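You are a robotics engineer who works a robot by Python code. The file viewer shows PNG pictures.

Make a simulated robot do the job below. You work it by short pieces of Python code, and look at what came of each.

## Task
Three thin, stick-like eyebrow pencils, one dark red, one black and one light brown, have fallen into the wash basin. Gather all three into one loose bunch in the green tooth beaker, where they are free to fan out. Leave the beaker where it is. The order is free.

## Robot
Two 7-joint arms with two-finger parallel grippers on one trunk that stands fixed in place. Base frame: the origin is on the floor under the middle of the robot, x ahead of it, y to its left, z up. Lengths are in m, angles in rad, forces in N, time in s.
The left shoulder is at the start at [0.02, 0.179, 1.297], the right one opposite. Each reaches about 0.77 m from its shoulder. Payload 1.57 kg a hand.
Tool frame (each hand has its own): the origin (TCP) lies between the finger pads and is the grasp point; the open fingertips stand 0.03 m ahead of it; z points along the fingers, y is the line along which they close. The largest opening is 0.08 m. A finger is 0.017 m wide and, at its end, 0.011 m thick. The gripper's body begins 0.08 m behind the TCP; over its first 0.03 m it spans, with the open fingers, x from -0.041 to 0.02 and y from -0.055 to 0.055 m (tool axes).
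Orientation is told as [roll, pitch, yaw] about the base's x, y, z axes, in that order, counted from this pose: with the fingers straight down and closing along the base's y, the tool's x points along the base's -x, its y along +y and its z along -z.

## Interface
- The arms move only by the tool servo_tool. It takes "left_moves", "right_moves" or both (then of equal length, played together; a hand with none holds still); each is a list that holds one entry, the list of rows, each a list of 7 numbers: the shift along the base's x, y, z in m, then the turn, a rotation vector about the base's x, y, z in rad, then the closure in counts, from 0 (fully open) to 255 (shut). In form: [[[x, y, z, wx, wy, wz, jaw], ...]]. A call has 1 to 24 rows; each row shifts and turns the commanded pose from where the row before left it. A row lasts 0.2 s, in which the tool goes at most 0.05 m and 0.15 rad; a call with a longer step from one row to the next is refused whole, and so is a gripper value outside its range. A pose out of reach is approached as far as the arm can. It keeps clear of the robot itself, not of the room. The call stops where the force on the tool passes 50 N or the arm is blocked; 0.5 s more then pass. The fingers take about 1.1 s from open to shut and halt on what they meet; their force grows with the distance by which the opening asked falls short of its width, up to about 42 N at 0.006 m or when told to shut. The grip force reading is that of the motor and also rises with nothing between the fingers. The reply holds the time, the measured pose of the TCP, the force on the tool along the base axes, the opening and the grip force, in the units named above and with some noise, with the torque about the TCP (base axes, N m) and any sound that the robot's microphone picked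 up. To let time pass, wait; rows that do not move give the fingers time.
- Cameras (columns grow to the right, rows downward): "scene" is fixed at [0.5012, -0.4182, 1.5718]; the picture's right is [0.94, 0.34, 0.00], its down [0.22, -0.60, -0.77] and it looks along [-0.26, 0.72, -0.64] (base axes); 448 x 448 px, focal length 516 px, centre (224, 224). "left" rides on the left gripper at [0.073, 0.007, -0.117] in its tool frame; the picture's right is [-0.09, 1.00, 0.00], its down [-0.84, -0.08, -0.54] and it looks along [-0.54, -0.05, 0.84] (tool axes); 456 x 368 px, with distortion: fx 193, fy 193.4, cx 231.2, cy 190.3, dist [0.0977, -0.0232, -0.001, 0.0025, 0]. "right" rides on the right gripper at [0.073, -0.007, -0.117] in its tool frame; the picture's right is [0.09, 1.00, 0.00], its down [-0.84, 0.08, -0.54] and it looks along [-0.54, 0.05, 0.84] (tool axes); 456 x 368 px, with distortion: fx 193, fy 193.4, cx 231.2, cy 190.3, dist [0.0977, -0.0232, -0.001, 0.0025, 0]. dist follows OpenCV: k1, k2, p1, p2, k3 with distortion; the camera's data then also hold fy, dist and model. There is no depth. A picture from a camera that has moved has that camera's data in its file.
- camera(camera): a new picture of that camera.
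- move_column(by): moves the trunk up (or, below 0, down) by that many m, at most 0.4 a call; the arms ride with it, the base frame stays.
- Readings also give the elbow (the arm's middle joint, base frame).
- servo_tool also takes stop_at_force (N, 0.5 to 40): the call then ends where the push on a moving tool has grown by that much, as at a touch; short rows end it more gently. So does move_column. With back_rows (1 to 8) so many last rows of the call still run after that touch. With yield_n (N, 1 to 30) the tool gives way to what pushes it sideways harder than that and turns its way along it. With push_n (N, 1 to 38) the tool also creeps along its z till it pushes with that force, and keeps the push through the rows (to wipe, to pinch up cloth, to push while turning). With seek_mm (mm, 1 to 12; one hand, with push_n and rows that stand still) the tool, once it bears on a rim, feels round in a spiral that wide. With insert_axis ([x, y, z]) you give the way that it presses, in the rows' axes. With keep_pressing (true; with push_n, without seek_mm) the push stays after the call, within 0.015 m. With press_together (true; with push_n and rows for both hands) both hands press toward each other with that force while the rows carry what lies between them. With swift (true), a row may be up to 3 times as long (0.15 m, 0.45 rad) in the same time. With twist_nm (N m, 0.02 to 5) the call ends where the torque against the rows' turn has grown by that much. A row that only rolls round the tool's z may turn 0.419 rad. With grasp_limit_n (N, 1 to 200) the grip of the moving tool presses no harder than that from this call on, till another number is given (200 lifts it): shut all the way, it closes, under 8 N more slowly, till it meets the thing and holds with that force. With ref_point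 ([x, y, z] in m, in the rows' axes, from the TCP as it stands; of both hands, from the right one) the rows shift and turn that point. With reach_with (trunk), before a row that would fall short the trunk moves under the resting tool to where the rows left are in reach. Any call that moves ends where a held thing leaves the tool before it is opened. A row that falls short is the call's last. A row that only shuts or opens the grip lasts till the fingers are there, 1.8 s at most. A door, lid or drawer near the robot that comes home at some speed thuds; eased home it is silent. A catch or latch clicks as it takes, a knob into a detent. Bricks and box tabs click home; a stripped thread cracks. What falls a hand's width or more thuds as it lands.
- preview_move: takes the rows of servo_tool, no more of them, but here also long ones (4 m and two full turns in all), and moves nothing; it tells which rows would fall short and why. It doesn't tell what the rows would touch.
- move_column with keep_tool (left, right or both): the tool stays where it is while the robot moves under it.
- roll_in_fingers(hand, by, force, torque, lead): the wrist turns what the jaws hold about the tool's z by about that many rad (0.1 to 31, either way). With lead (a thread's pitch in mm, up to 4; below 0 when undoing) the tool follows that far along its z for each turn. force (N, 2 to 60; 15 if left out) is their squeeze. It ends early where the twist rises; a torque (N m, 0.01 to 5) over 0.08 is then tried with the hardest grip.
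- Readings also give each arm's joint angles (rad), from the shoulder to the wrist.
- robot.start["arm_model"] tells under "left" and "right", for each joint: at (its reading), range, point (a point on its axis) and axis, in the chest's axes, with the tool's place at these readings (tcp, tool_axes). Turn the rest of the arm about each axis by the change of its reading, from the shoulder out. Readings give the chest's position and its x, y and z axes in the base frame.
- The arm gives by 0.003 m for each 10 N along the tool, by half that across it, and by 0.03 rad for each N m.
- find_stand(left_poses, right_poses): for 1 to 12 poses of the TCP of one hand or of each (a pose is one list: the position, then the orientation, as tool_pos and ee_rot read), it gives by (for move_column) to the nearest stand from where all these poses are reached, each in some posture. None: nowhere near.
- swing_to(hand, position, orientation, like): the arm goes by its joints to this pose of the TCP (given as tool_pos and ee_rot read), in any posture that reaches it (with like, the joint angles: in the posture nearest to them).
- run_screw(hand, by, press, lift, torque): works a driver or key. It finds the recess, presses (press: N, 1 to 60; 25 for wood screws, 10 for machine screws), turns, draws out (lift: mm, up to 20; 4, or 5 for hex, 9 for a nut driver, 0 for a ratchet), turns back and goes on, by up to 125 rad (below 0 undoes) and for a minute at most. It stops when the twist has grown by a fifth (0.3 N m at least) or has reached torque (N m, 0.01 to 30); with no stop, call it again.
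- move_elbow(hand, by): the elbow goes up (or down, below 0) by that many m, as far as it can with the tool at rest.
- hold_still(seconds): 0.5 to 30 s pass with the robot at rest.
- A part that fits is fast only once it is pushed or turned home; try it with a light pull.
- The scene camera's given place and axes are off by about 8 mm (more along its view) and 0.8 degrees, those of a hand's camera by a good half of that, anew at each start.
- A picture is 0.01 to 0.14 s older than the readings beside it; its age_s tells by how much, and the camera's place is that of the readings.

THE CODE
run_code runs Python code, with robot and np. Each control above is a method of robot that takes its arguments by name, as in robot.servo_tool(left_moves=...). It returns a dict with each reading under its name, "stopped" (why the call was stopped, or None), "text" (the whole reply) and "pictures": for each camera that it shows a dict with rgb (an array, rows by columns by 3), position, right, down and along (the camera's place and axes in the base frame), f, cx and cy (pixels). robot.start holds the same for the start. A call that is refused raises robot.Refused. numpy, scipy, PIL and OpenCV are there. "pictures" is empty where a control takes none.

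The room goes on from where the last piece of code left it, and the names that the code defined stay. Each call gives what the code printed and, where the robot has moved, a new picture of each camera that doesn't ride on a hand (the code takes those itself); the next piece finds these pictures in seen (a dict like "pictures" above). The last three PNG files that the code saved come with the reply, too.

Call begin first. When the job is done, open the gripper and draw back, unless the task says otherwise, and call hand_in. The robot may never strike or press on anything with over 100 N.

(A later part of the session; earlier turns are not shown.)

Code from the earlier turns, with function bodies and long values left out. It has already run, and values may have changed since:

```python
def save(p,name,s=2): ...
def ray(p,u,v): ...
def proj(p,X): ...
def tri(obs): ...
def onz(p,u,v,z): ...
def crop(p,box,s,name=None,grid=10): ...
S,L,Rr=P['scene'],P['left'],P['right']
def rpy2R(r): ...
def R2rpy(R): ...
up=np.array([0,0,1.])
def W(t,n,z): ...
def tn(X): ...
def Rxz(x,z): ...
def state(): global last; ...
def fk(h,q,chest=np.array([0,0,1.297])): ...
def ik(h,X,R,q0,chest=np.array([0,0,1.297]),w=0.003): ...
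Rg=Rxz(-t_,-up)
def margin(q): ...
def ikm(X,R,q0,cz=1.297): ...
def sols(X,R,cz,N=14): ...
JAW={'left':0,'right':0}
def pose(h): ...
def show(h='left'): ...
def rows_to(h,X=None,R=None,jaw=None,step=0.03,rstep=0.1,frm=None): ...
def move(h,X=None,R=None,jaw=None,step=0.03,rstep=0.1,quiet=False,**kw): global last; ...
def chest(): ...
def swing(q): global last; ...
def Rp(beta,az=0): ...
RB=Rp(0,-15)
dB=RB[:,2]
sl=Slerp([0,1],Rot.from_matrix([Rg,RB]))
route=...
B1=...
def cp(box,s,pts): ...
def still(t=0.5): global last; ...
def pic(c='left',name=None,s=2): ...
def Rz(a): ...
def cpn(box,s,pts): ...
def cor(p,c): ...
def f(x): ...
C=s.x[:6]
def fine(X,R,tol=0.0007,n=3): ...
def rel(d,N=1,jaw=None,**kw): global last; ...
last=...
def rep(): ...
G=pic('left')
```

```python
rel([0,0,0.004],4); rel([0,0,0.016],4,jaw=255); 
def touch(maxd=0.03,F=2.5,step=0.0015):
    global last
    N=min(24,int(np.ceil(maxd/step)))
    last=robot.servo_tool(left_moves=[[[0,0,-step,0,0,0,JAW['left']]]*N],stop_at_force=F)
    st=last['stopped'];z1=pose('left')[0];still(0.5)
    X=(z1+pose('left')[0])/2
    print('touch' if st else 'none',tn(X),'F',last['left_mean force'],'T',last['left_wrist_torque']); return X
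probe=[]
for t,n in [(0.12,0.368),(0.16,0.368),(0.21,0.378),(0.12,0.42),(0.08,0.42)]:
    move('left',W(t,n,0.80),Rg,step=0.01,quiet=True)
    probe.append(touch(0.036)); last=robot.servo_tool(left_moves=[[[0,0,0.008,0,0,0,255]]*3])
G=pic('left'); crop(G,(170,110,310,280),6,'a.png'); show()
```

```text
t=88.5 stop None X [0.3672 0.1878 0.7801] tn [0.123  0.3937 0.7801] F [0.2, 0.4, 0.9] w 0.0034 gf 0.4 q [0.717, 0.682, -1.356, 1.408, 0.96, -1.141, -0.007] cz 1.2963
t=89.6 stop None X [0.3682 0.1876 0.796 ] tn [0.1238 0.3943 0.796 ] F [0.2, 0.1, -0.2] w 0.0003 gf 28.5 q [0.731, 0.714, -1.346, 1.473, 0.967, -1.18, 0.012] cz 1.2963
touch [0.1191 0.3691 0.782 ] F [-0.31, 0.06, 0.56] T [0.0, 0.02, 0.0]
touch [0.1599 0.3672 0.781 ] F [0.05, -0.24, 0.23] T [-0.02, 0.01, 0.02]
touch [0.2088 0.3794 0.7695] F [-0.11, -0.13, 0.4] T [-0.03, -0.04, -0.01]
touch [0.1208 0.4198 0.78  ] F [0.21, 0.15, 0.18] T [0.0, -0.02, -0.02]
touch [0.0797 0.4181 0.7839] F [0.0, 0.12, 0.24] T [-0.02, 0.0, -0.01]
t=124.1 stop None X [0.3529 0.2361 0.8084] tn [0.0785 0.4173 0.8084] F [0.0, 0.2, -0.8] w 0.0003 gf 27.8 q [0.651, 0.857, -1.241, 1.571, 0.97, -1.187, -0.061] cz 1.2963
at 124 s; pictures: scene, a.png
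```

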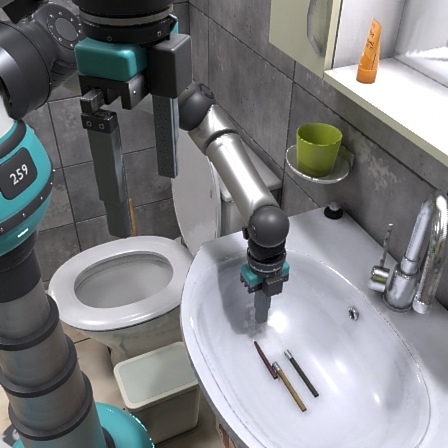

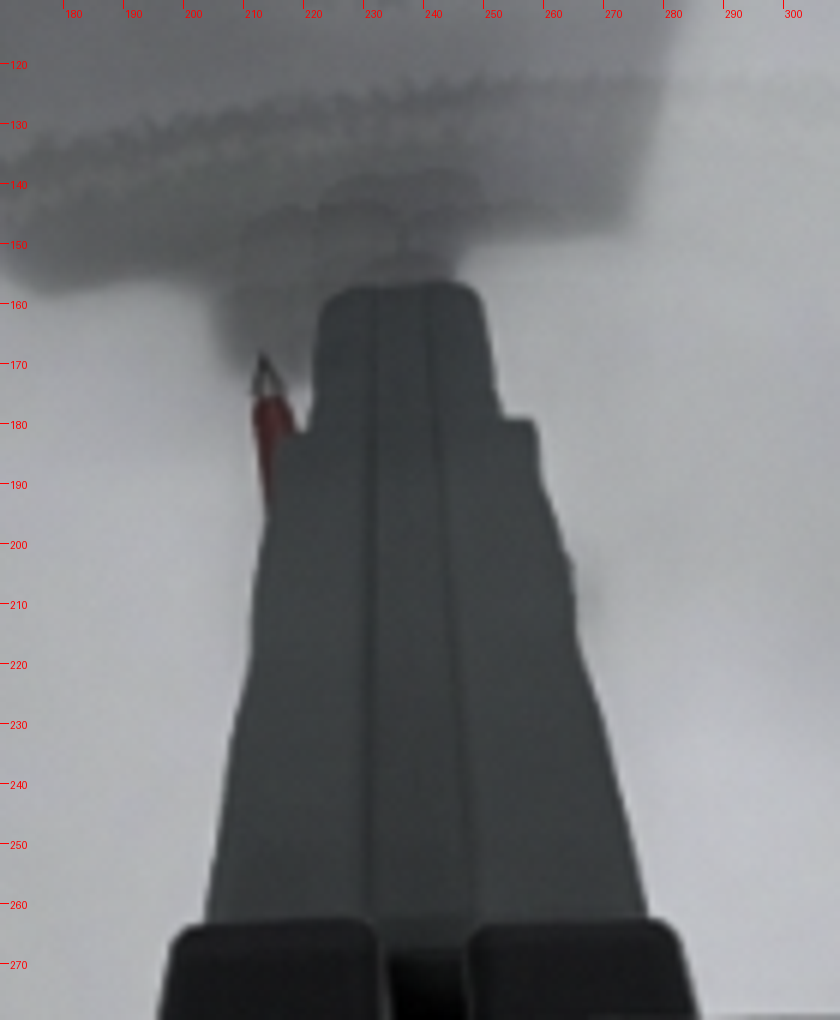

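```python
rel([0,0,0],1,jaw=0,grasp_limit_n=200)
move('left',W(0.17,0.41,0.82),Rg,step=0.015)
H1=pic('left'); crop(H1,(180,70,320,230),6,'a.png')
move('left',W(0.19,0.41,0.83),Rz(75)@Rg,step=0.015)
H2=pic('left'); crop(H2,(140,70,340,220),5,'b.png')
move('left',W(0.19,0.41,0.82),Rg,step=0.015)
```

```text
t=125.5 stop None X [0.3529 0.236  0.8084] tn [0.0785 0.4172 0.8084] F [-0.6, 0.2, -0.1] w 0.0797 gf 0.1 q [0.651, 0.857, -1.241, 1.571, 0.97, -1.187, -0.061] cz 1.2963
t=127.3 stop None X [0.4141 0.166  0.8202] tn [0.1714 0.4119 0.8202] F [-1.2, 0.2, 0.6] w 0.0797 gf 0.1 q [0.782, 0.576, -1.237, 1.33, 0.962, -1.3, -0.066] cz 1.2963
t=130.9 stop None X [0.4245 0.1494 0.8305] tn [0.1905 0.4077 0.8305] F [-0.4, -0.4, 0.3] w 0.0797 gf 0.1 q [0.686, 0.487, -1.005, 1.311, 0.829, -1.421, 1.162] cz 1.2966
t=134.6 stop None X [0.4249 0.1509 0.8202] tn [0.1897 0.4091 0.8202] F [-0.6, 0.1, 0.5] w 0.0797 gf 0.1 q [0.805, 0.517, -1.237, 1.26, 0.97, -1.3, -0.084] cz 1.2963
at 135 s; pictures: scene, a.png, b.png
```

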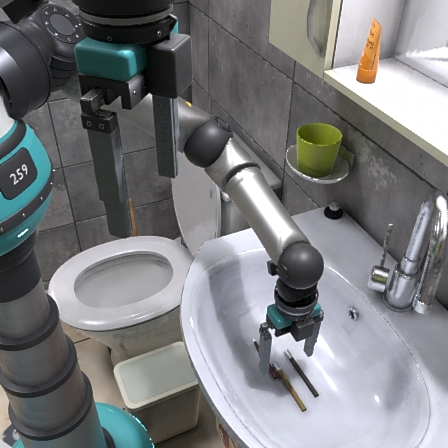

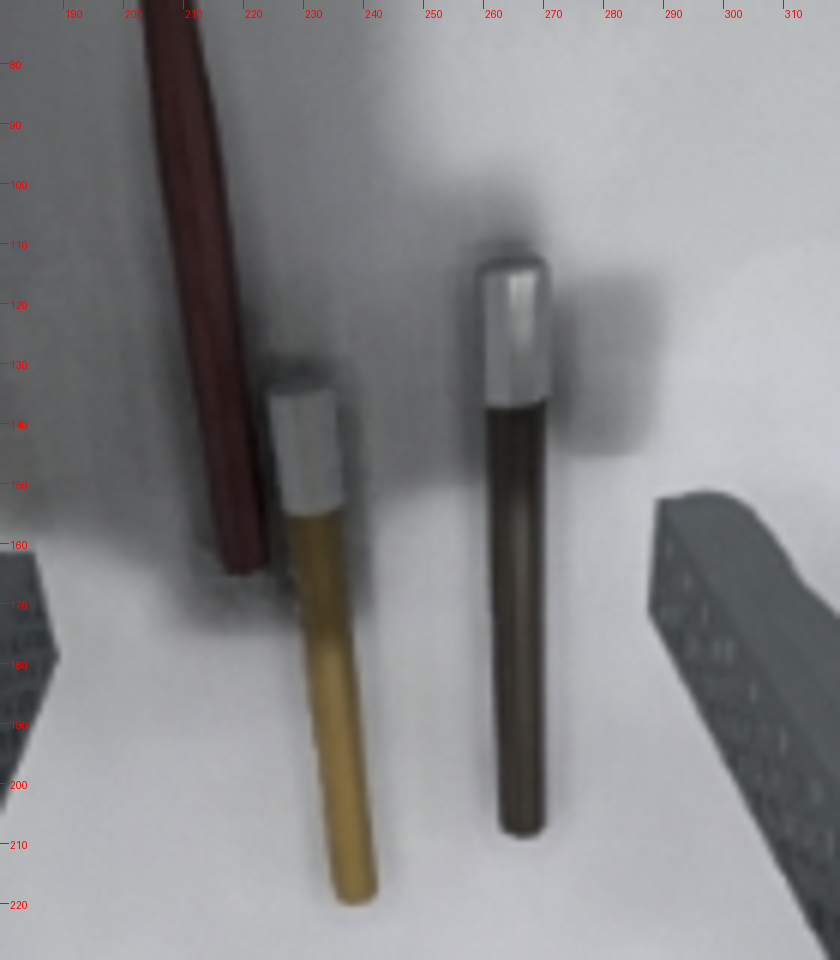

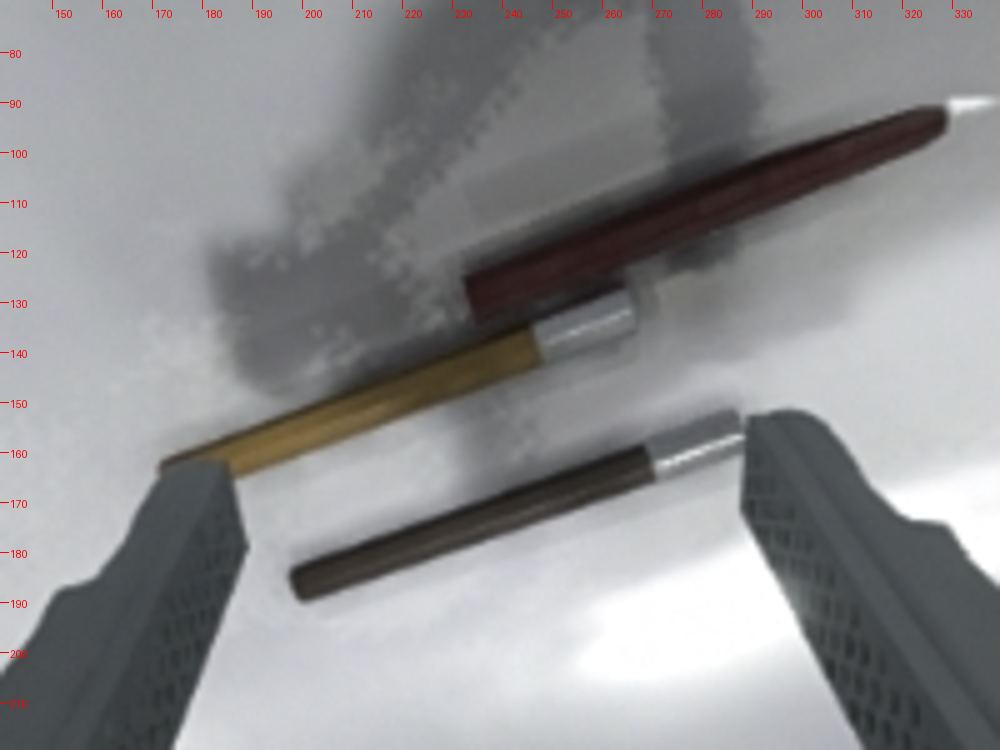

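```python
h1=cpn((180,70),6,[(512,265),(516,405),(522,828),(300,383),(314,513),(355,895),(245,568)])
h2=cpn((140,70),5,[(742,428),(650,465),(297,585),(630,306),(538,344),None,(472,297)])
for nm,a,b in zip(['blkcap','blkneck','blkend','brcap','brneck','brend','redend'],h1,h2):
    if b is not None:
        X,e=tri([(cor(H1,C),*a),(cor(H2,C),*b)]);print(nm,tn(X),e)
    print('   z.746',tn(onz(cor(H1,C),*a,0.746)))
```

```text
blkcap [0.1453 0.441  0.7427] [0.0002, 0.0002]
   z.746 [0.1445 0.4404 0.746 ]
blkneck [0.1657 0.4418 0.7448] [0.0, 0.0]
   z.746 [0.1653 0.4416 0.746 ]
blkend [0.2528 0.4452 0.7431] [0.0, 0.0]
   z.746 [0.2505 0.4447 0.746 ]
brcap [0.161  0.4078 0.7412] [0.0006, 0.0006]
   z.746 [0.1591 0.4075 0.746 ]
brneck [0.181  0.4081 0.7453] [0.0002, 0.0002]
   z.746 [0.1809 0.4082 0.746 ]
   z.746 [0.2657 0.4105 0.746 ]
redend [0.1907 0.3951 0.7441] [0.0002, 0.0002]
   z.746 [0.19   0.3955 0.746 ]
at 135 s; pictures: none, as the robot has not moved
```

```python
rel([0,0,0],1,jaw=203)
move('left',W(0.176,0.442,0.80),Rz(2)@Rg,step=0.008)
move('left',W(0.176,0.442,0.787),Rz(2)@Rg,step=0.003)
G=pic('left'); crop(G,(180,110,300,230),8,'a.png')
touch(0.024,3.5,0.001)
G=pic('left'); crop(G,(180,110,300,230),8,'b.png')
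```

```text
t=135.8 stop None X [0.4249 0.1511 0.82  ] tn [0.1896 0.4092 0.82  ] F [-0.8, -0.5, 0.0] w 0.0168 gf 0.2 q [0.805, 0.517, -1.237, 1.258, 0.969, -1.3, -0.086] cz 1.2963
t=137.4 stop None X [0.4395 0.183  0.8002] tn [0.177  0.4419 0.8002] F [0.9, 0.6, 0.5] w 0.0168 gf 0.0 q [0.798, 0.508, -1.213, 1.1, 0.995, -1.225, -0.182] cz 1.2963
t=138.7 stop None X [0.4378 0.186  0.7869] tn [0.1737 0.4428 0.7869] F [-0.6, 0.0, 0.4] w 0.0168 gf 0.0 q [0.785, 0.482, -1.216, 1.04, 0.99, -1.19, -0.215] cz 1.2963
touch [0.1762 0.4426 0.7709] F [-0.05, -0.15, 0.15] T [0.01, 0.01, -0.01]
at 145 s; pictures: scene, a.png, b.png
```

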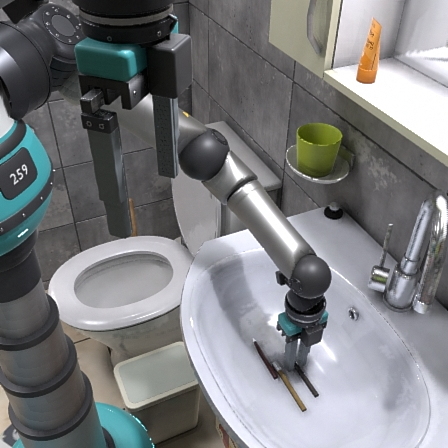

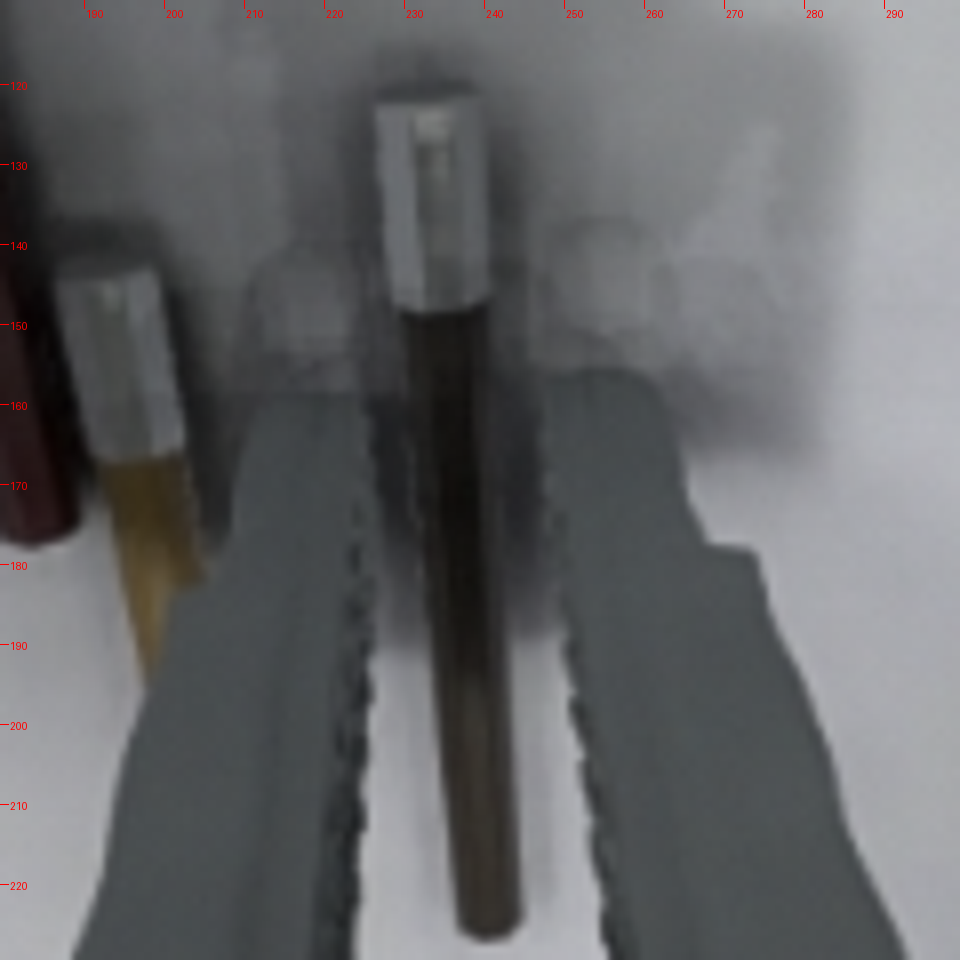

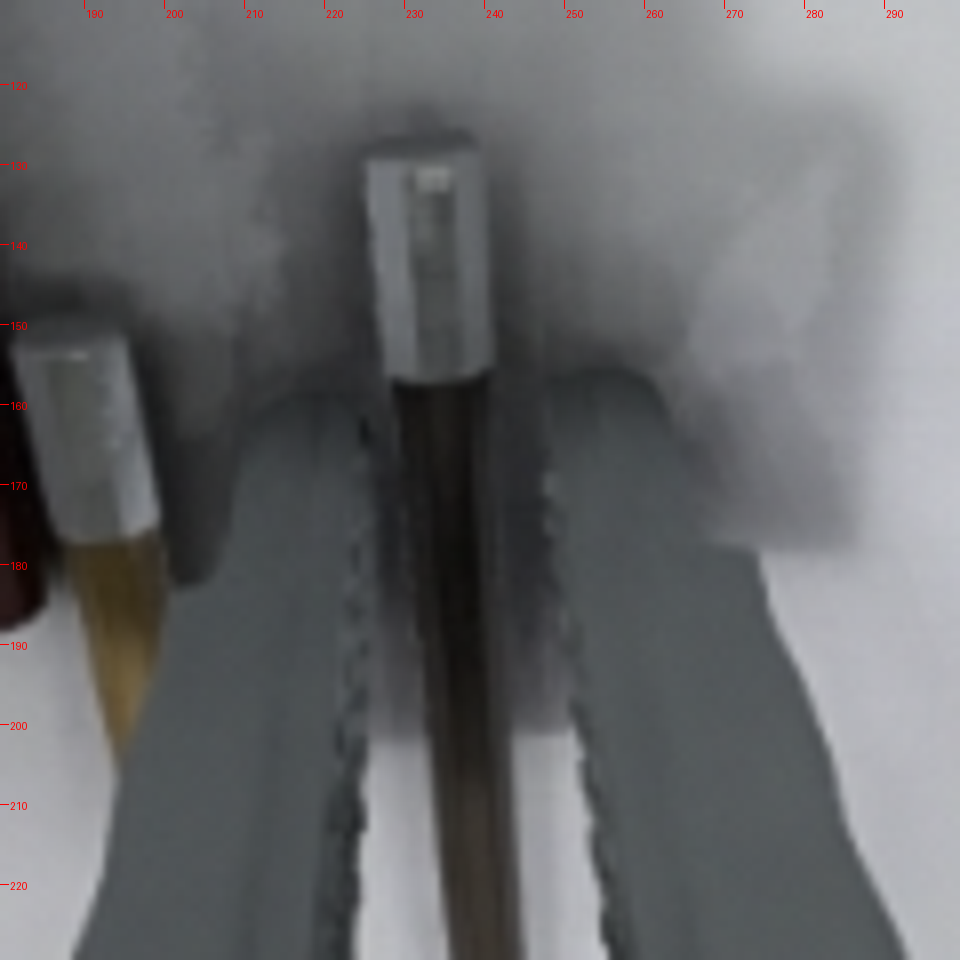

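```python
rel([0,0,-0.0005],1)
rel([0,0,0],3,jaw=255,grasp_limit_n=7); rep()
if last['left_grip_width']>0.004:
    rel([0,0,0.012],4)
    rel([0,0,0.04],4)
G=pic('left'); crop(G,(170,110,310,280),6,'a.png'); show()
```

```text
t=144.8 stop None X [0.4395 0.1839 0.7709] tn [0.1764 0.4426 0.7709] F [-0.2, 0.2, -1.1] w 0.0168 gf 0.0 q [0.771, 0.438, -1.216, 0.946, 0.986, -1.141, -0.257] cz 1.2963
t=146.7 stop None X [0.4395 0.1837 0.771 ] tn [0.1765 0.4424 0.771 ] F [-0.9, -1.1, 0.7] w 0.0094 gf 8.5 q [0.771, 0.438, -1.216, 0.946, 0.986, -1.143, -0.257] cz 1.2963
[0.1764 0.4424 0.771 ] F [-0.15, -0.12, -0.03] T [-0.03, -0.02, 0.01] w 0.0094 gf 9.1
t=148.4 stop None X [0.4391 0.1833 0.7802] tn [0.1765 0.4419 0.7802] F [-0.3, 0.0, -0.4] w 0.0094 gf 8.9 q [0.777, 0.466, -1.213, 1.011, 0.983, -1.175, -0.229] cz 1.2963
t=149.7 stop None X [0.4402 0.1836 0.8207] tn [0.1771 0.4429 0.8207] F [-0.3, 0.2, -0.1] w 0.0094 gf 8.8 q [0.808, 0.545, -1.192, 1.19, 0.991, -1.286, -0.159] cz 1.2963
t=150.2 stop None X [0.44   0.1839 0.8203] tn [0.1767 0.4429 0.8203] F [0.3, 0.0, -0.5] w 0.0094 gf 8.4 q [0.806, 0.545, -1.192, 1.19, 0.991, -1.286, -0.159] cz 1.2963
at 150 s; pictures: scene, a.png
```

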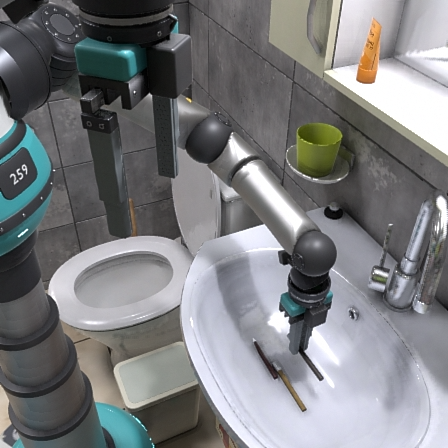

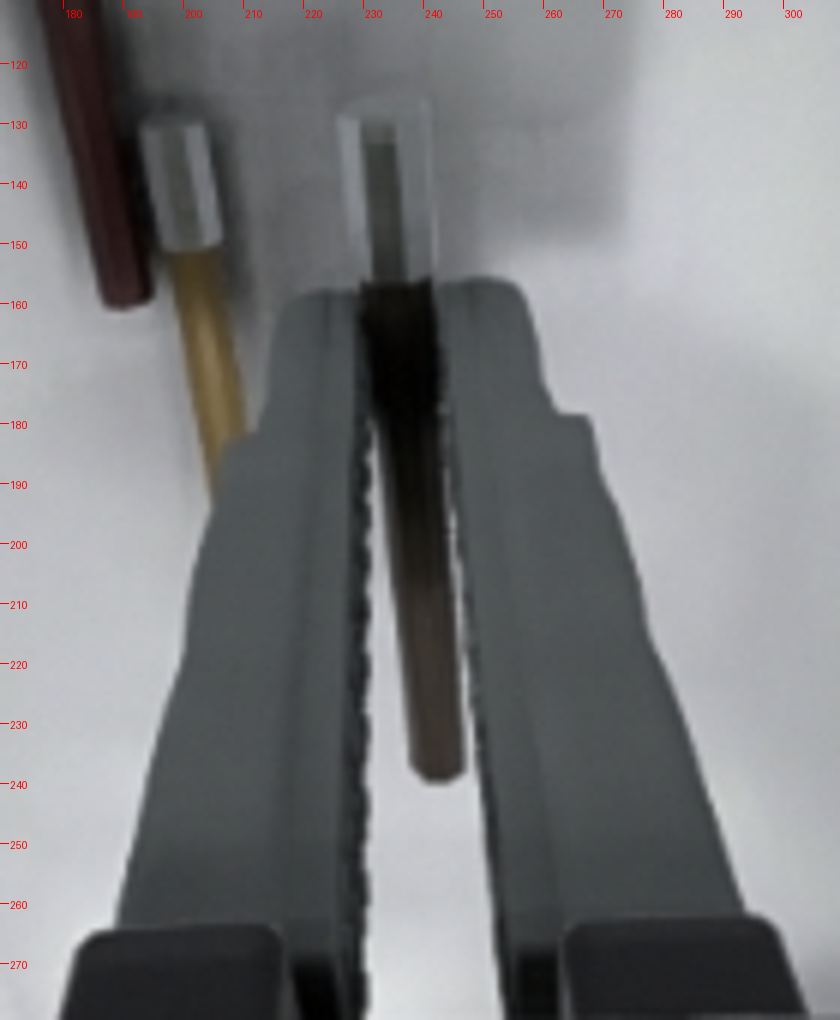

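```python
X,e=tri([(cor(L,C),447,143.5),(cor(B1,C),170.5,21)]);print('door corner',tn(X),e)
BC=np.array([0.3713,0.5146,1.0557])
route[3]=(W(-0.17,0.52,1.15),RB)
move('left',W(0.15,0.42,0.90),Rg,step=0.02)
for X,R in route:
    move('left',X,R,step=0.025,rstep=0.08)
    if last['stopped']: break
G=pic('left','a.png')
```

```text
door corner [-0.1965  0.5502  1.215 ] [0.0007, 0.0007]
t=151.5 stop None X [0.4048 0.188  0.9019] tn [0.1491 0.4207 0.9019] F [-0.8, -0.8, -0.2] w 0.0094 gf 8.2 q [0.827, 0.749, -1.138, 1.621, 1.047, -1.485, -0.017] cz 1.2963
t=152.5 stop None X [0.3468 0.1885 0.9495] tn [0.1082 0.3796 0.9495] F [0.1, 0.7, 0.8] w 0.0094 gf 9.2 q [0.798, 0.904, -1.1, 1.986, 1.084, -1.602, 0.171] cz 1.2963
t=154.3 stop None X [0.3023 0.3212 0.9587] tn [-0.0177  0.4407  0.9587] F [-0.2, -0.3, -0.1] w 0.0094 gf 9.1 q [0.759, 1.255, -1.21, 2.197, 0.855, -1.599, -0.117] cz 1.2962
t=157.0 stop None X [0.2506 0.4418 1.0308] tn [-0.14    0.4882  1.0308] F [0.4, -0.1, -0.1] w 0.0094 gf 8.4 q [0.571, 1.688, -1.424, 2.496, 0.028, -1.576, -0.405] cz 1.2963
t=157.6 stop None X [0.2518 0.4494 1.0449] tn [-0.1446  0.4944  1.0449] F [0.3, -0.6, -0.8] w 0.0094 gf 8.5 q [0.539, 1.723, -1.44, 2.508, -0.096, -1.58, -0.445] cz 1.2963
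at 158 s; pictures: scene, a.png
```

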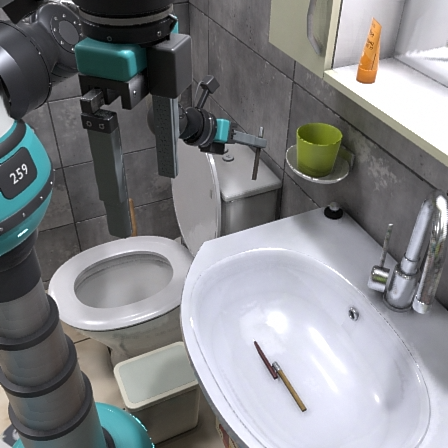

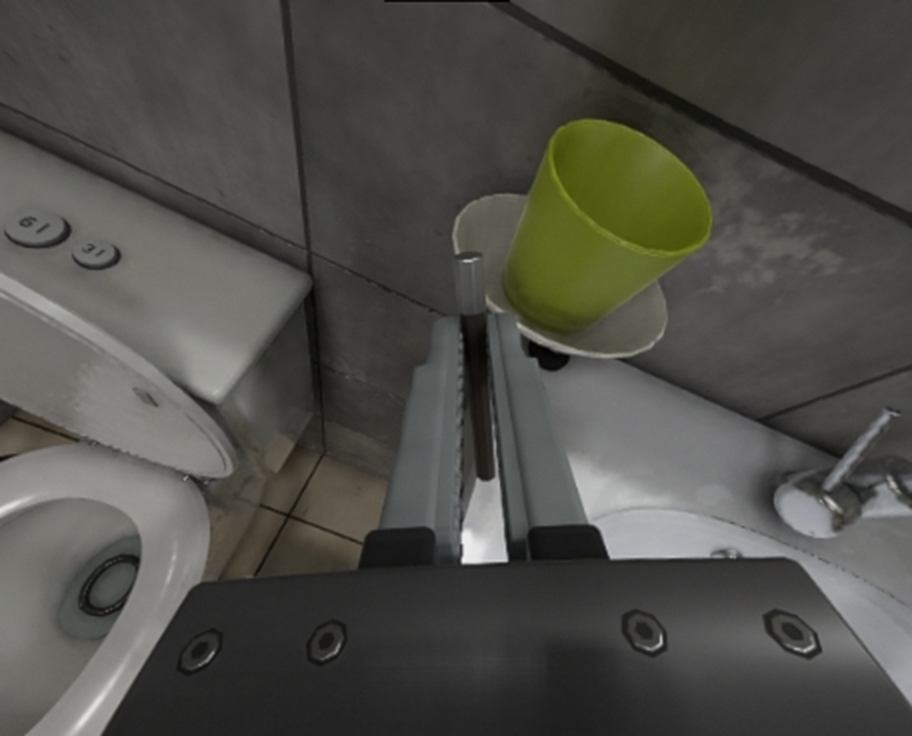

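```python
print(last['text'][-600:])
route[2]=(W(-0.165,0.495,1.035),sl(0.58).as_matrix())
route[3]=(W(-0.19,0.53,1.15),RB)
def prev(path):
    rows=[];fr=pose('left')
    for X,R in path:
        rows+=rows_to('left',X,R,step=0.06,rstep=0.25,frm=fr);fr=(X,R)
    t=robot.preview_move(left_moves=[rows])['text'];print(t);return 'every row' in t
pth=[(W(-0.18,0.505,1.06),pose('left')[1]),route[3]]
if prev(pth+[(BC*[1,1,0]+up*1.15-dB*0.026,RB)]):
    for X,R in pth: move('left',X,R,step=0.025,rstep=0.08)
G=pic('left','a.png')
```

```text
s: [0.539, 1.721, -1.44, 2.508, -0.096, -1.581, -0.443]
left_elbow: [0.0134, 0.4703, 1.3122]
right_tool_pos: [0.3198, -0.101, 1.3302]
right_ee_rot: [0.001, 0.0, -0.001]
right_contact_force: [-0.7, -0.1, 0.0]
right_mean force: [0.19, -0.17, -0.01]
right_wrist_torque: [-0.01, -0.02, 0.02]
right_grip_width: 0.0799
right_gripper_force: 0.0
right_joint angles: [2.272, 0.651, -1.599, 1.792, -0.925, 1.82, -1.923]
right_elbow: [0.2115, -0.3335, 1.455]
trunk travel left (down, up): [-0.349, 0.221]
chest position: [-0.0003, -0.0005, 1.2963]
chest axes: [[1.0, 0.0, 0.0], [0.0, 1.0, 0.0], [0.0, 0.0, 1.0]]
every row is in reach
t=159.0 stop None X [0.2333 0.4828 1.0603] tn [-0.1814  0.5046  1.0603] F [-0.1, 0.7, -0.5] w 0.0094 gf 8.6 q [0.581, 1.892, -1.511, 2.503, -0.119, -1.408, -0.401] cz 1.296
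t=161.6 stop None X [0.2464 0.5048 1.1494] tn [-0.188   0.5293  1.1494] F [0.4, -0.7, 0.4] w 0.0094 gf 8.5 q [0.396, 2.068, -1.644, 2.339, -1.021, -1.417, -0.414] cz 1.296
at 162 s; pictures: scene, a.png
```

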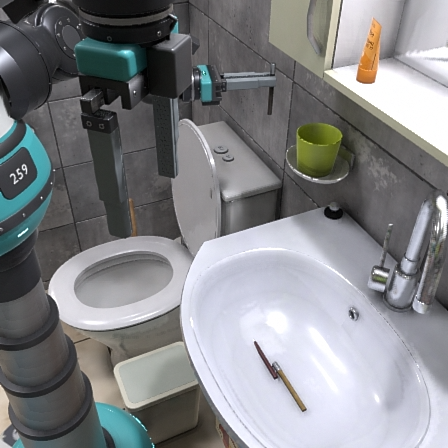

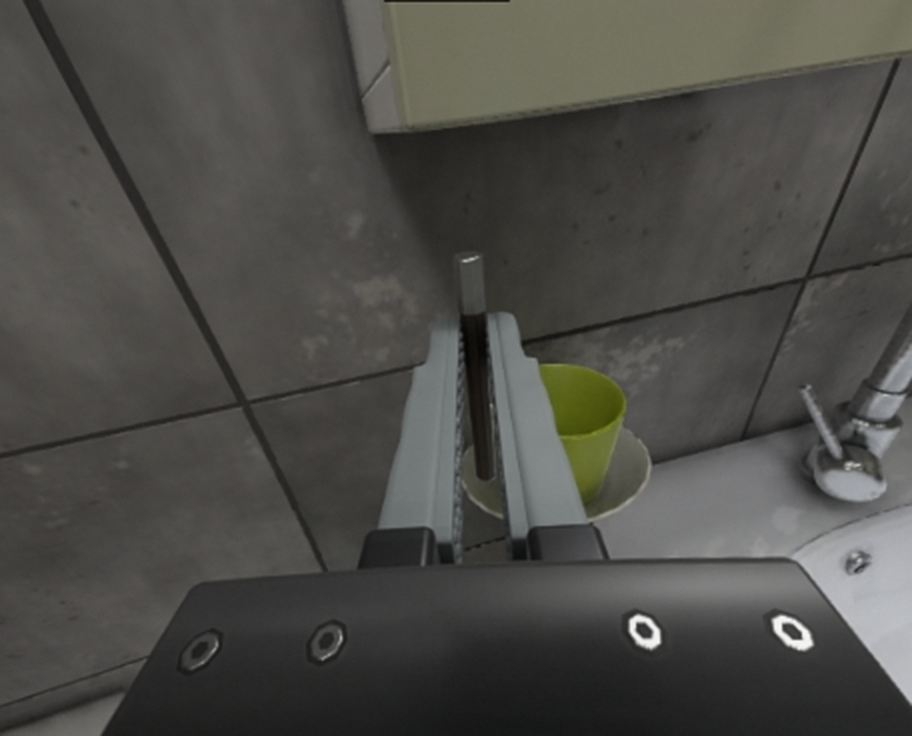

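```python
def gp(z,R,off=np.zeros(3)): return BC*[1,1,0]+off+up*z-R[:,2]*0.026
move('left',gp(1.15,RB),RB,step=0.015,stop_at_force=8)
G=pic('left','a.png')
Sa=robot.camera(camera='scene')['pictures']['scene']; crop(Sa,(220,30,370,190),6,'b.png')
```

```text
t=166.6 stop None X [0.3489 0.5024 1.1508] tn [-0.1145  0.6009  1.1508] F [-0.7, 0.1, 0.3] w 0.0094 gf 8.8 q [0.482, 1.873, -1.328, 2.217, -0.724, -1.213, -0.682] cz 1.296
at 167 s; pictures: scene, a.png, b.png
```

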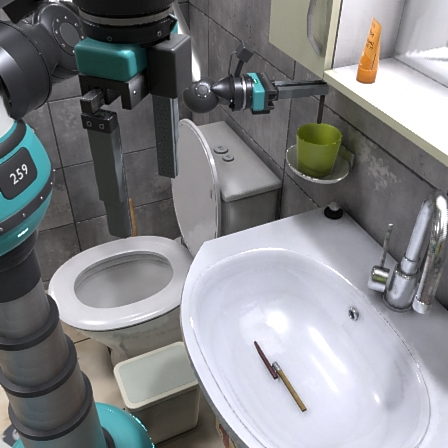

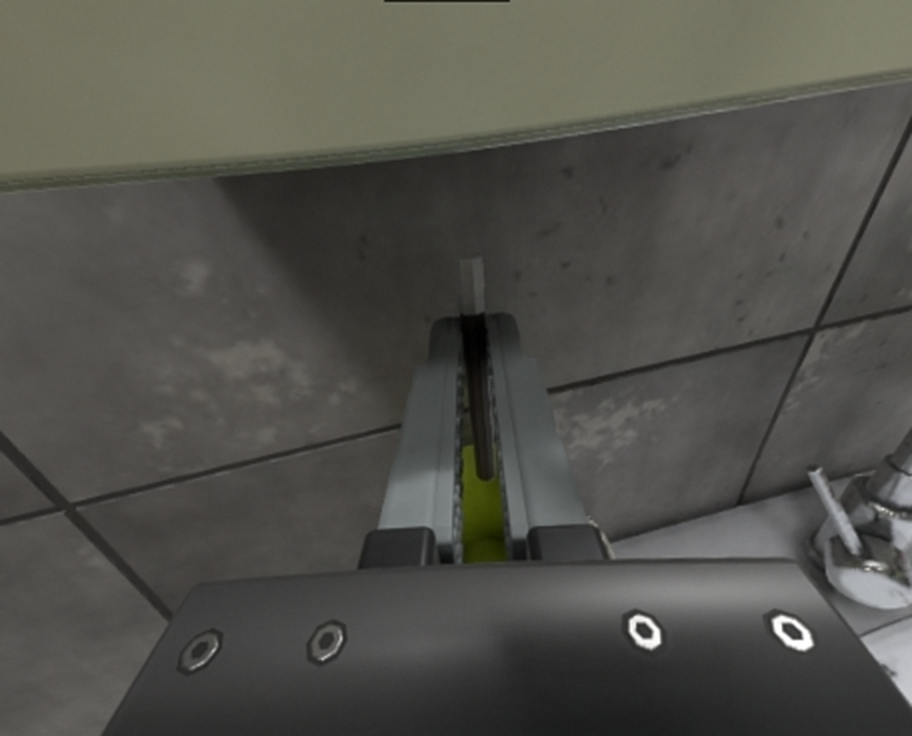

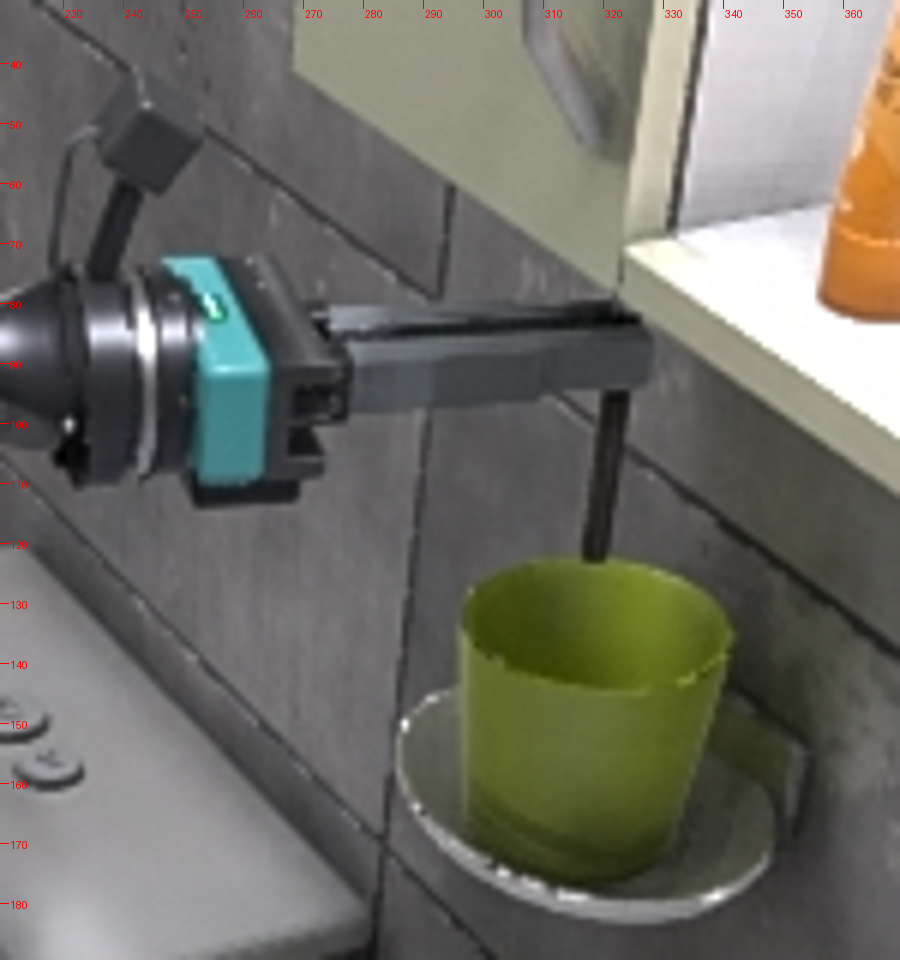

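```python
RT=Rp(15,-15)
move('left',gp(1.10,RB),RB,step=0.01,stop_at_force=4)
move('left',gp(1.085,RT,dB*0.008),RT,step=0.008,rstep=0.05)
move('left',gp(1.062,RT,dB*0.010),RT,step=0.003,stop_at_force=3.5)
G=pic('left','a.png')
Sa=robot.camera(camera='scene')['pictures']['scene']; crop(Sa,(220,30,370,190),6,'b.png');rep()
```

```text
t=169.5 stop None X [0.3485 0.5028 1.0992] tn [-0.1151  0.6009  1.0992] F [0.2, 0.6, -0.8] w 0.0094 gf 8.9 q [0.431, 1.728, -1.389, 2.1, -0.815, -1.29, -0.642] cz 1.296
t=171.1 stop None X [0.3559 0.5071 1.0931] tn [-0.113   0.6091  1.0931] F [0.4, 0.8, 0.1] w 0.0094 gf 9.4 q [0.457, 1.831, -1.279, 2.159, -0.511, -0.997, -0.789] cz 1.296
t=173.4 stop None X [0.3576 0.506  1.0677] tn [-0.111   0.6096  1.0677] F [-0.6, -0.4, -0.5] w 0.0094 gf 8.4 q [0.436, 1.758, -1.306, 2.094, -0.565, -1.018, -0.752] cz 1.296
[-0.1113  0.6093  1.0678] F [-0.42, 0.04, 0.29] T [0.03, 0.02, 0.01] w 0.0094 gf 8.9
at 175 s; pictures: scene, a.png, b.png
```

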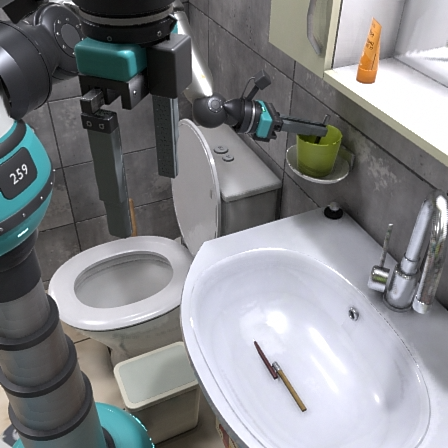

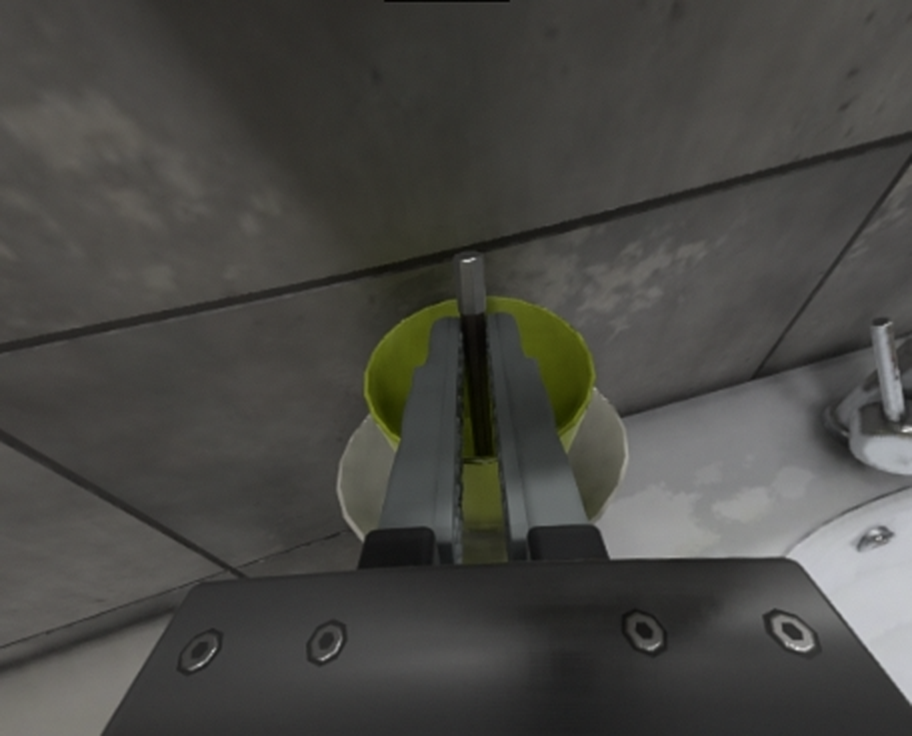

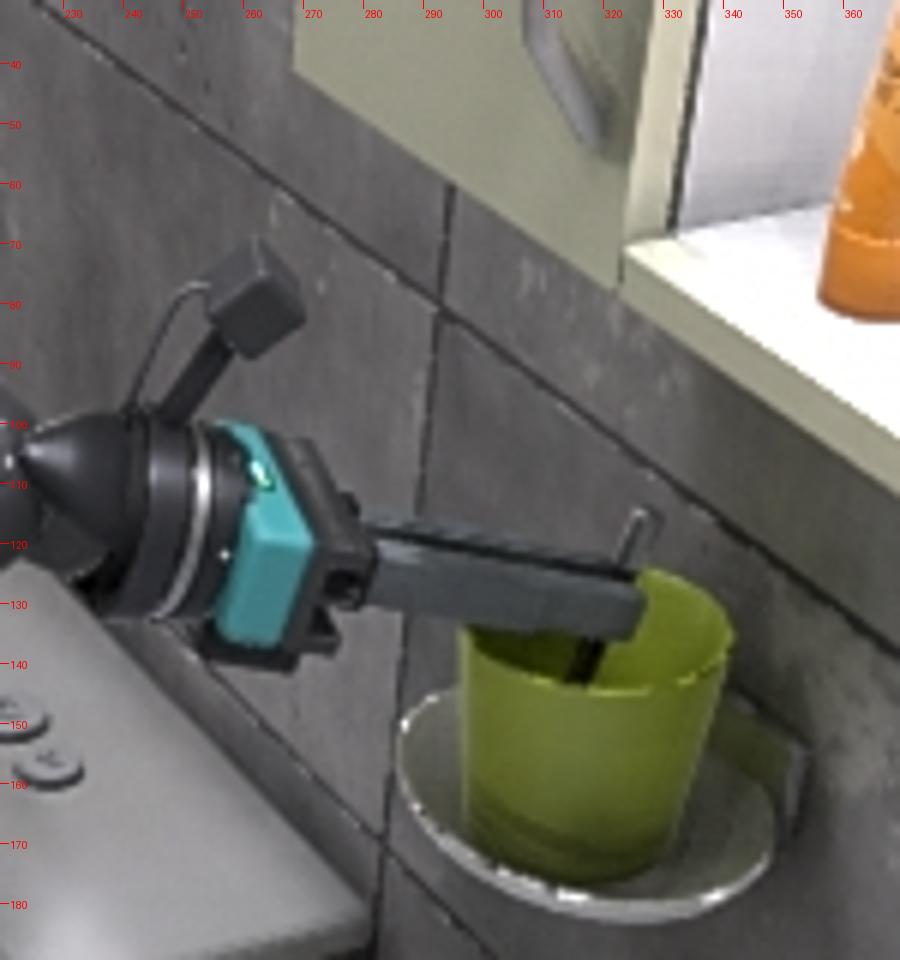

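```python
rel([0,0,-0.005],3,stop_at_force=3.5)
rel([0,0,0],4,jaw=185); print([l for l in last['text'].split('\n') if 'sound' in l or 'heard' in l])
still(1.0)
G=pic('left'); crop(G,(160,110,320,270),6,'a.png')
move('left',pose('left')[0]-RT[:,2]*0.03+up*0.02,step=0.01)
rel([0,0,0],1,jaw=0)
G=pic('left'); crop(G,(160,110,320,270),6,'b.png')
```

```text
t=175.4 stop None X [0.3579 0.5069 1.0634] tn [-0.1114  0.6104  1.0634] F [0.2, 1.2, -0.9] w 0.0094 gf 9.3 q [0.433, 1.744, -1.309, 2.086, -0.574, -1.025, -0.749] cz 1.2959
t=176.5 stop None X [0.3577 0.5072 1.0634] tn [-0.1118  0.6105  1.0634] F [0.0, 0.0, 0.7] w 0.0221 gf 0.1 q [0.431, 1.747, -1.312, 2.082, -0.586, -1.014, -0.74] cz 1.296
[]
t=179.4 stop None X [0.3326 0.492  1.0908] tn [-0.1185  0.5819  1.0908] F [0.4, 1.0, -0.5] w 0.0221 gf 0.1 q [0.426, 1.876, -1.332, 2.243, -0.579, -1.068, -0.728] cz 1.296
t=180.5 stop None X [0.3338 0.4911 1.0911] tn [-0.117   0.5822  1.0911] F [-0.3, -0.5, -1.1] w 0.0797 gf 0.1 q [0.426, 1.874, -1.33, 2.244, -0.576, -1.068, -0.731] cz 1.296
at 181 s; pictures: scene, a.png, b.png
```

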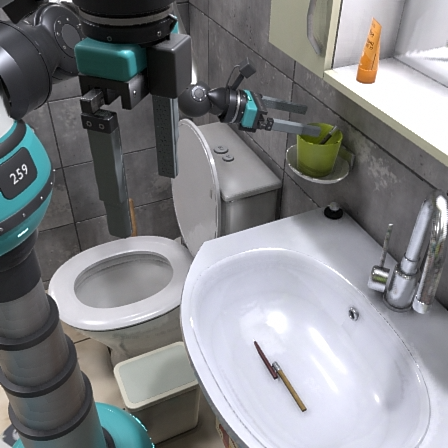

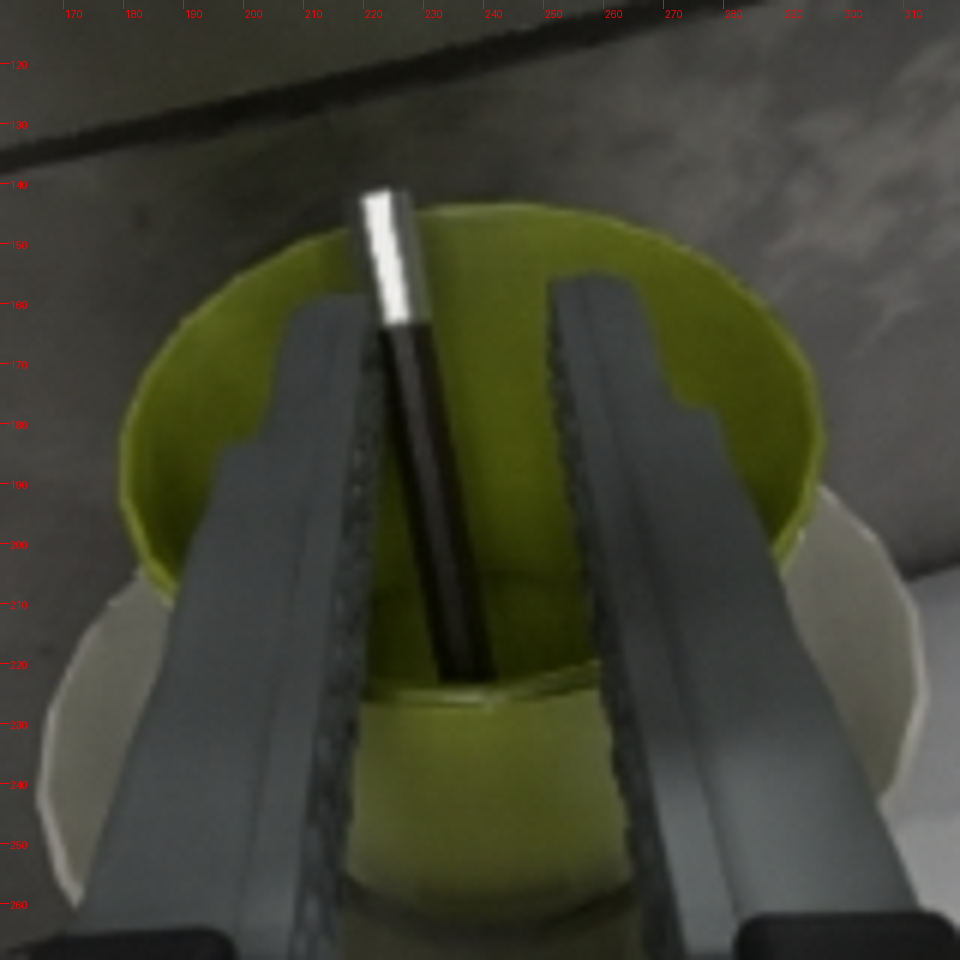

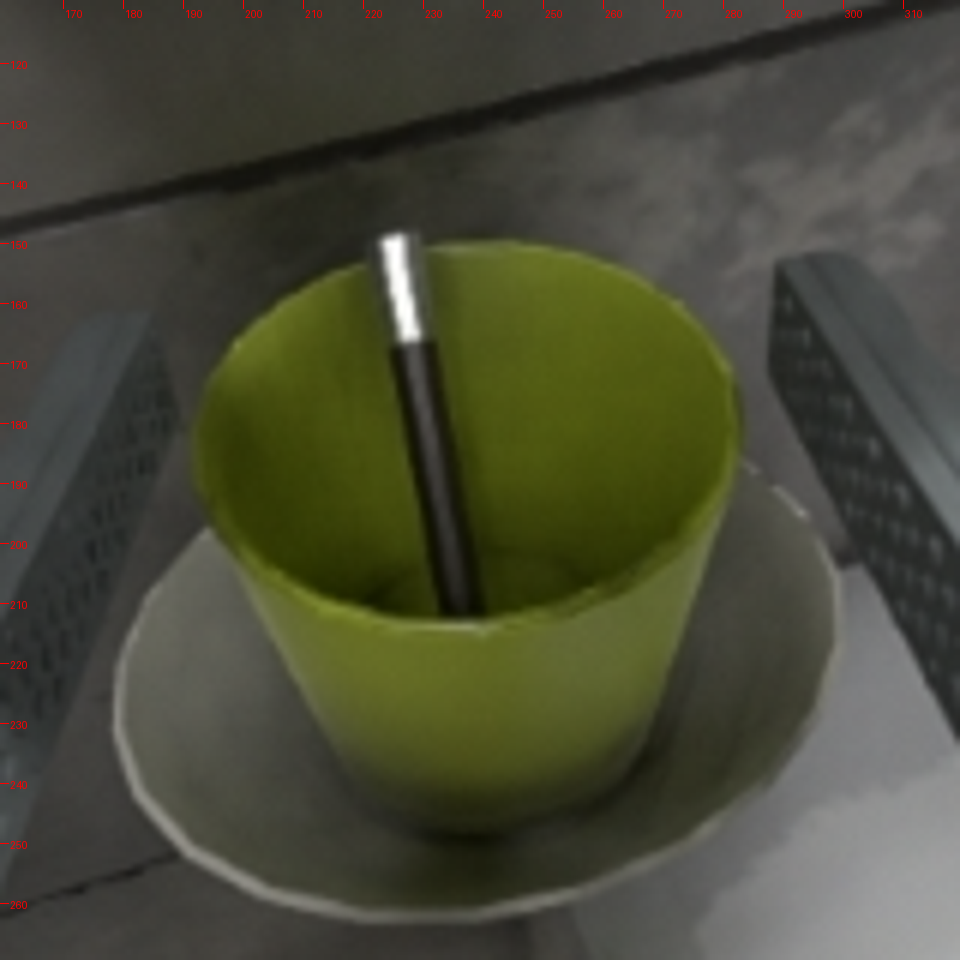

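```python
def go(path,step=0.025,rstep=0.08):
    for X,R in path:
        move('left',X,R,step=step,rstep=rstep)
        x,r=pose('left')
        if last['stopped'] or np.linalg.norm(x-X)>0.012: print('SHORT',last['text'][-300:]); return False
    return True
back=[route[3],(W(-0.18,0.505,1.06),sl(0.66).as_matrix()),route[2],route[1],route[0]]
if go(back):
    move('left',W(0.17,0.405,0.85),Rg,step=0.02)
    move('left',W(0.17,0.405,0.82),Rg,step=0.01)
    H1=pic('left'); crop(H1,(180,50,320,230),5,'a.png')
```

```text
t=182.5 stop None X [0.2439 0.5063 1.1488] tn [-0.1908  0.5286  1.1488] F [-1.1, -1.3, -0.3] w 0.0797 gf 0.1 q [0.419, 2.089, -1.656, 2.349, -1.019, -1.401, -0.41] cz 1.292
t=184.8 stop None X [0.2359 0.4824 1.0604] tn [-0.1793  0.5062  1.0604] F [-0.5, -0.4, -0.8] w 0.0797 gf 0.0 q [0.567, 1.888, -1.524, 2.501, -0.187, -1.435, -0.41] cz 1.292
t=185.8 stop None X [0.2375 0.4656 1.0348] tn [-0.1662  0.4955  1.0348] F [-1.8, -0.2, -0.5] w 0.0797 gf 0.0 q [0.6, 1.796, -1.485, 2.492, -0.002, -1.475, -0.386] cz 1.292
t=188.5 stop None X [0.2986 0.3216 0.9603] tn [-0.0206  0.4384  0.9603] F [0.0, 0.3, -0.7] w 0.0797 gf 0.1 q [0.805, 1.269, -1.264, 2.204, 0.86, -1.58, -0.099] cz 1.2972
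t=190.1 stop None X [0.3494 0.1888 0.9489] tn [0.1098 0.3817 0.9489] F [0.5, 0.5, 0.7] w 0.0797 gf 0.1 q [0.867, 0.923, -1.176, 1.972, 1.126, -1.555, 0.171] cz 1.2959
t=191.7 stop None X [0.4081 0.1627 0.851 ] tn [0.1695 0.4053 0.851 ] F [0.2, 0.2, 0.1] w 0.0797 gf 0.0 q [0.817, 0.639, -1.241, 1.464, 1.004, -1.358, -0.007] cz 1.2959
t=192.8 stop None X [0.4092 0.1632 0.82  ] tn [0.1699 0.4065 0.82  ] F [-0.3, -0.2, 1.2] w 0.0797 gf 0.1 q [0.784, 0.588, -1.258, 1.358, 0.965, -1.29, -0.037] cz 1.2959
at 193 s; pictures: scene, a.png
```

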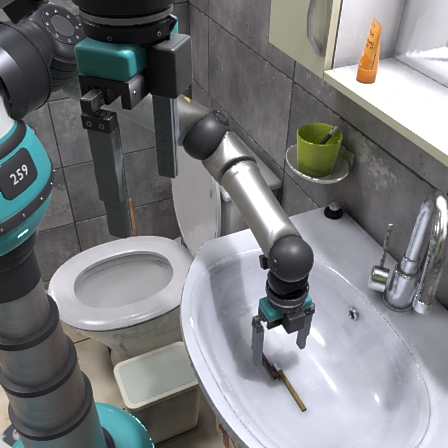

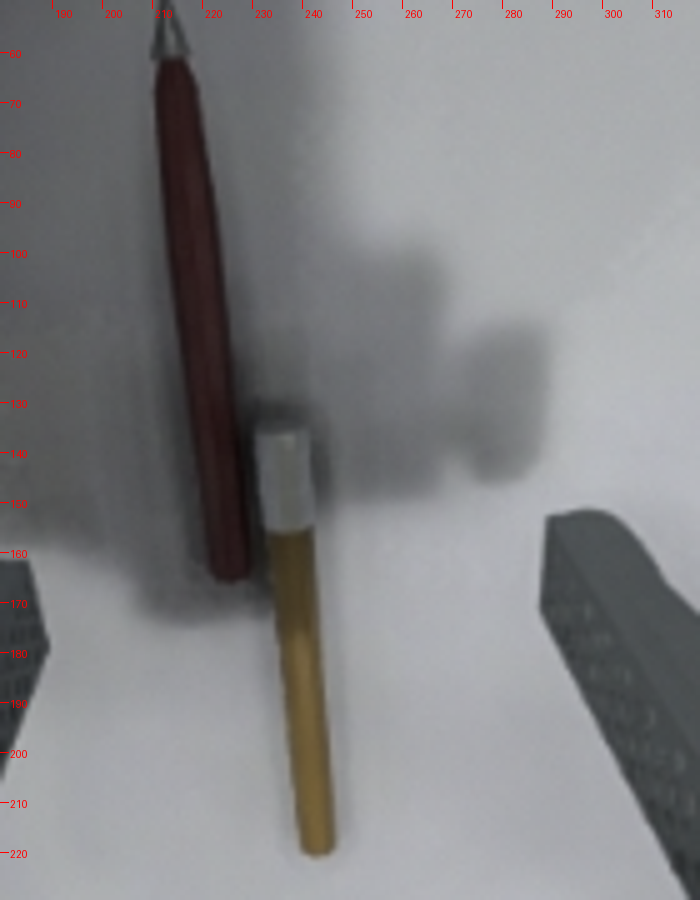

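```python
for a in cpn((180,50),5,[(284,428),(291,530),(318,848),(229,573)]): print(tn(onz(cor(H1,C),*a,0.7445)))
rel([0,0,0],1,jaw=203,grasp_limit_n=200)
move('left',W(0.205,0.4088,0.80),Rz(1.5)@Rg,step=0.008)
move('left',W(0.205,0.4088,0.787),Rz(1.5)@Rg,step=0.003)
G=pic('left'); crop(G,(180,100,300,220),8,'a.png');show()
```

```text
[0.1602 0.407  0.7445]
[0.1809 0.4072 0.7445]
[0.2664 0.4093 0.7445]
[0.1894 0.3938 0.7445]
t=194.4 stop None X [0.4091 0.1633 0.8202] tn [0.1698 0.4064 0.8202] F [-0.2, -0.1, 0.4] w 0.0163 gf 0.0 q [0.784, 0.59, -1.26, 1.36, 0.965, -1.288, -0.042] cz 1.2959
t=196.0 stop None X [0.4361 0.1369 0.7984] tn [0.2075 0.4072 0.7984] F [-0.2, 0.1, 0.2] w 0.0163 gf 0.0 q [0.812, 0.422, -1.257, 1.103, 0.963, -1.244, -0.091] cz 1.2959
t=197.1 stop None X [0.4351 0.1408 0.7873] tn [0.2041 0.4093 0.7873] F [0.2, -1.0, -0.1] w 0.0163 gf 0.0 q [0.799, 0.408, -1.258, 1.058, 0.96, -1.213, -0.12] cz 1.2959
t=197.6 stop None X [0.4349 0.1406 0.7874] tn [0.2041 0.409  0.7874] F [-0.2, -0.1, 0.3] w 0.0163 gf 0.0 q [0.799, 0.408, -1.258, 1.058, 0.96, -1.213, -0.12] cz 1.2959
at 198 s; pictures: scene, a.png
```

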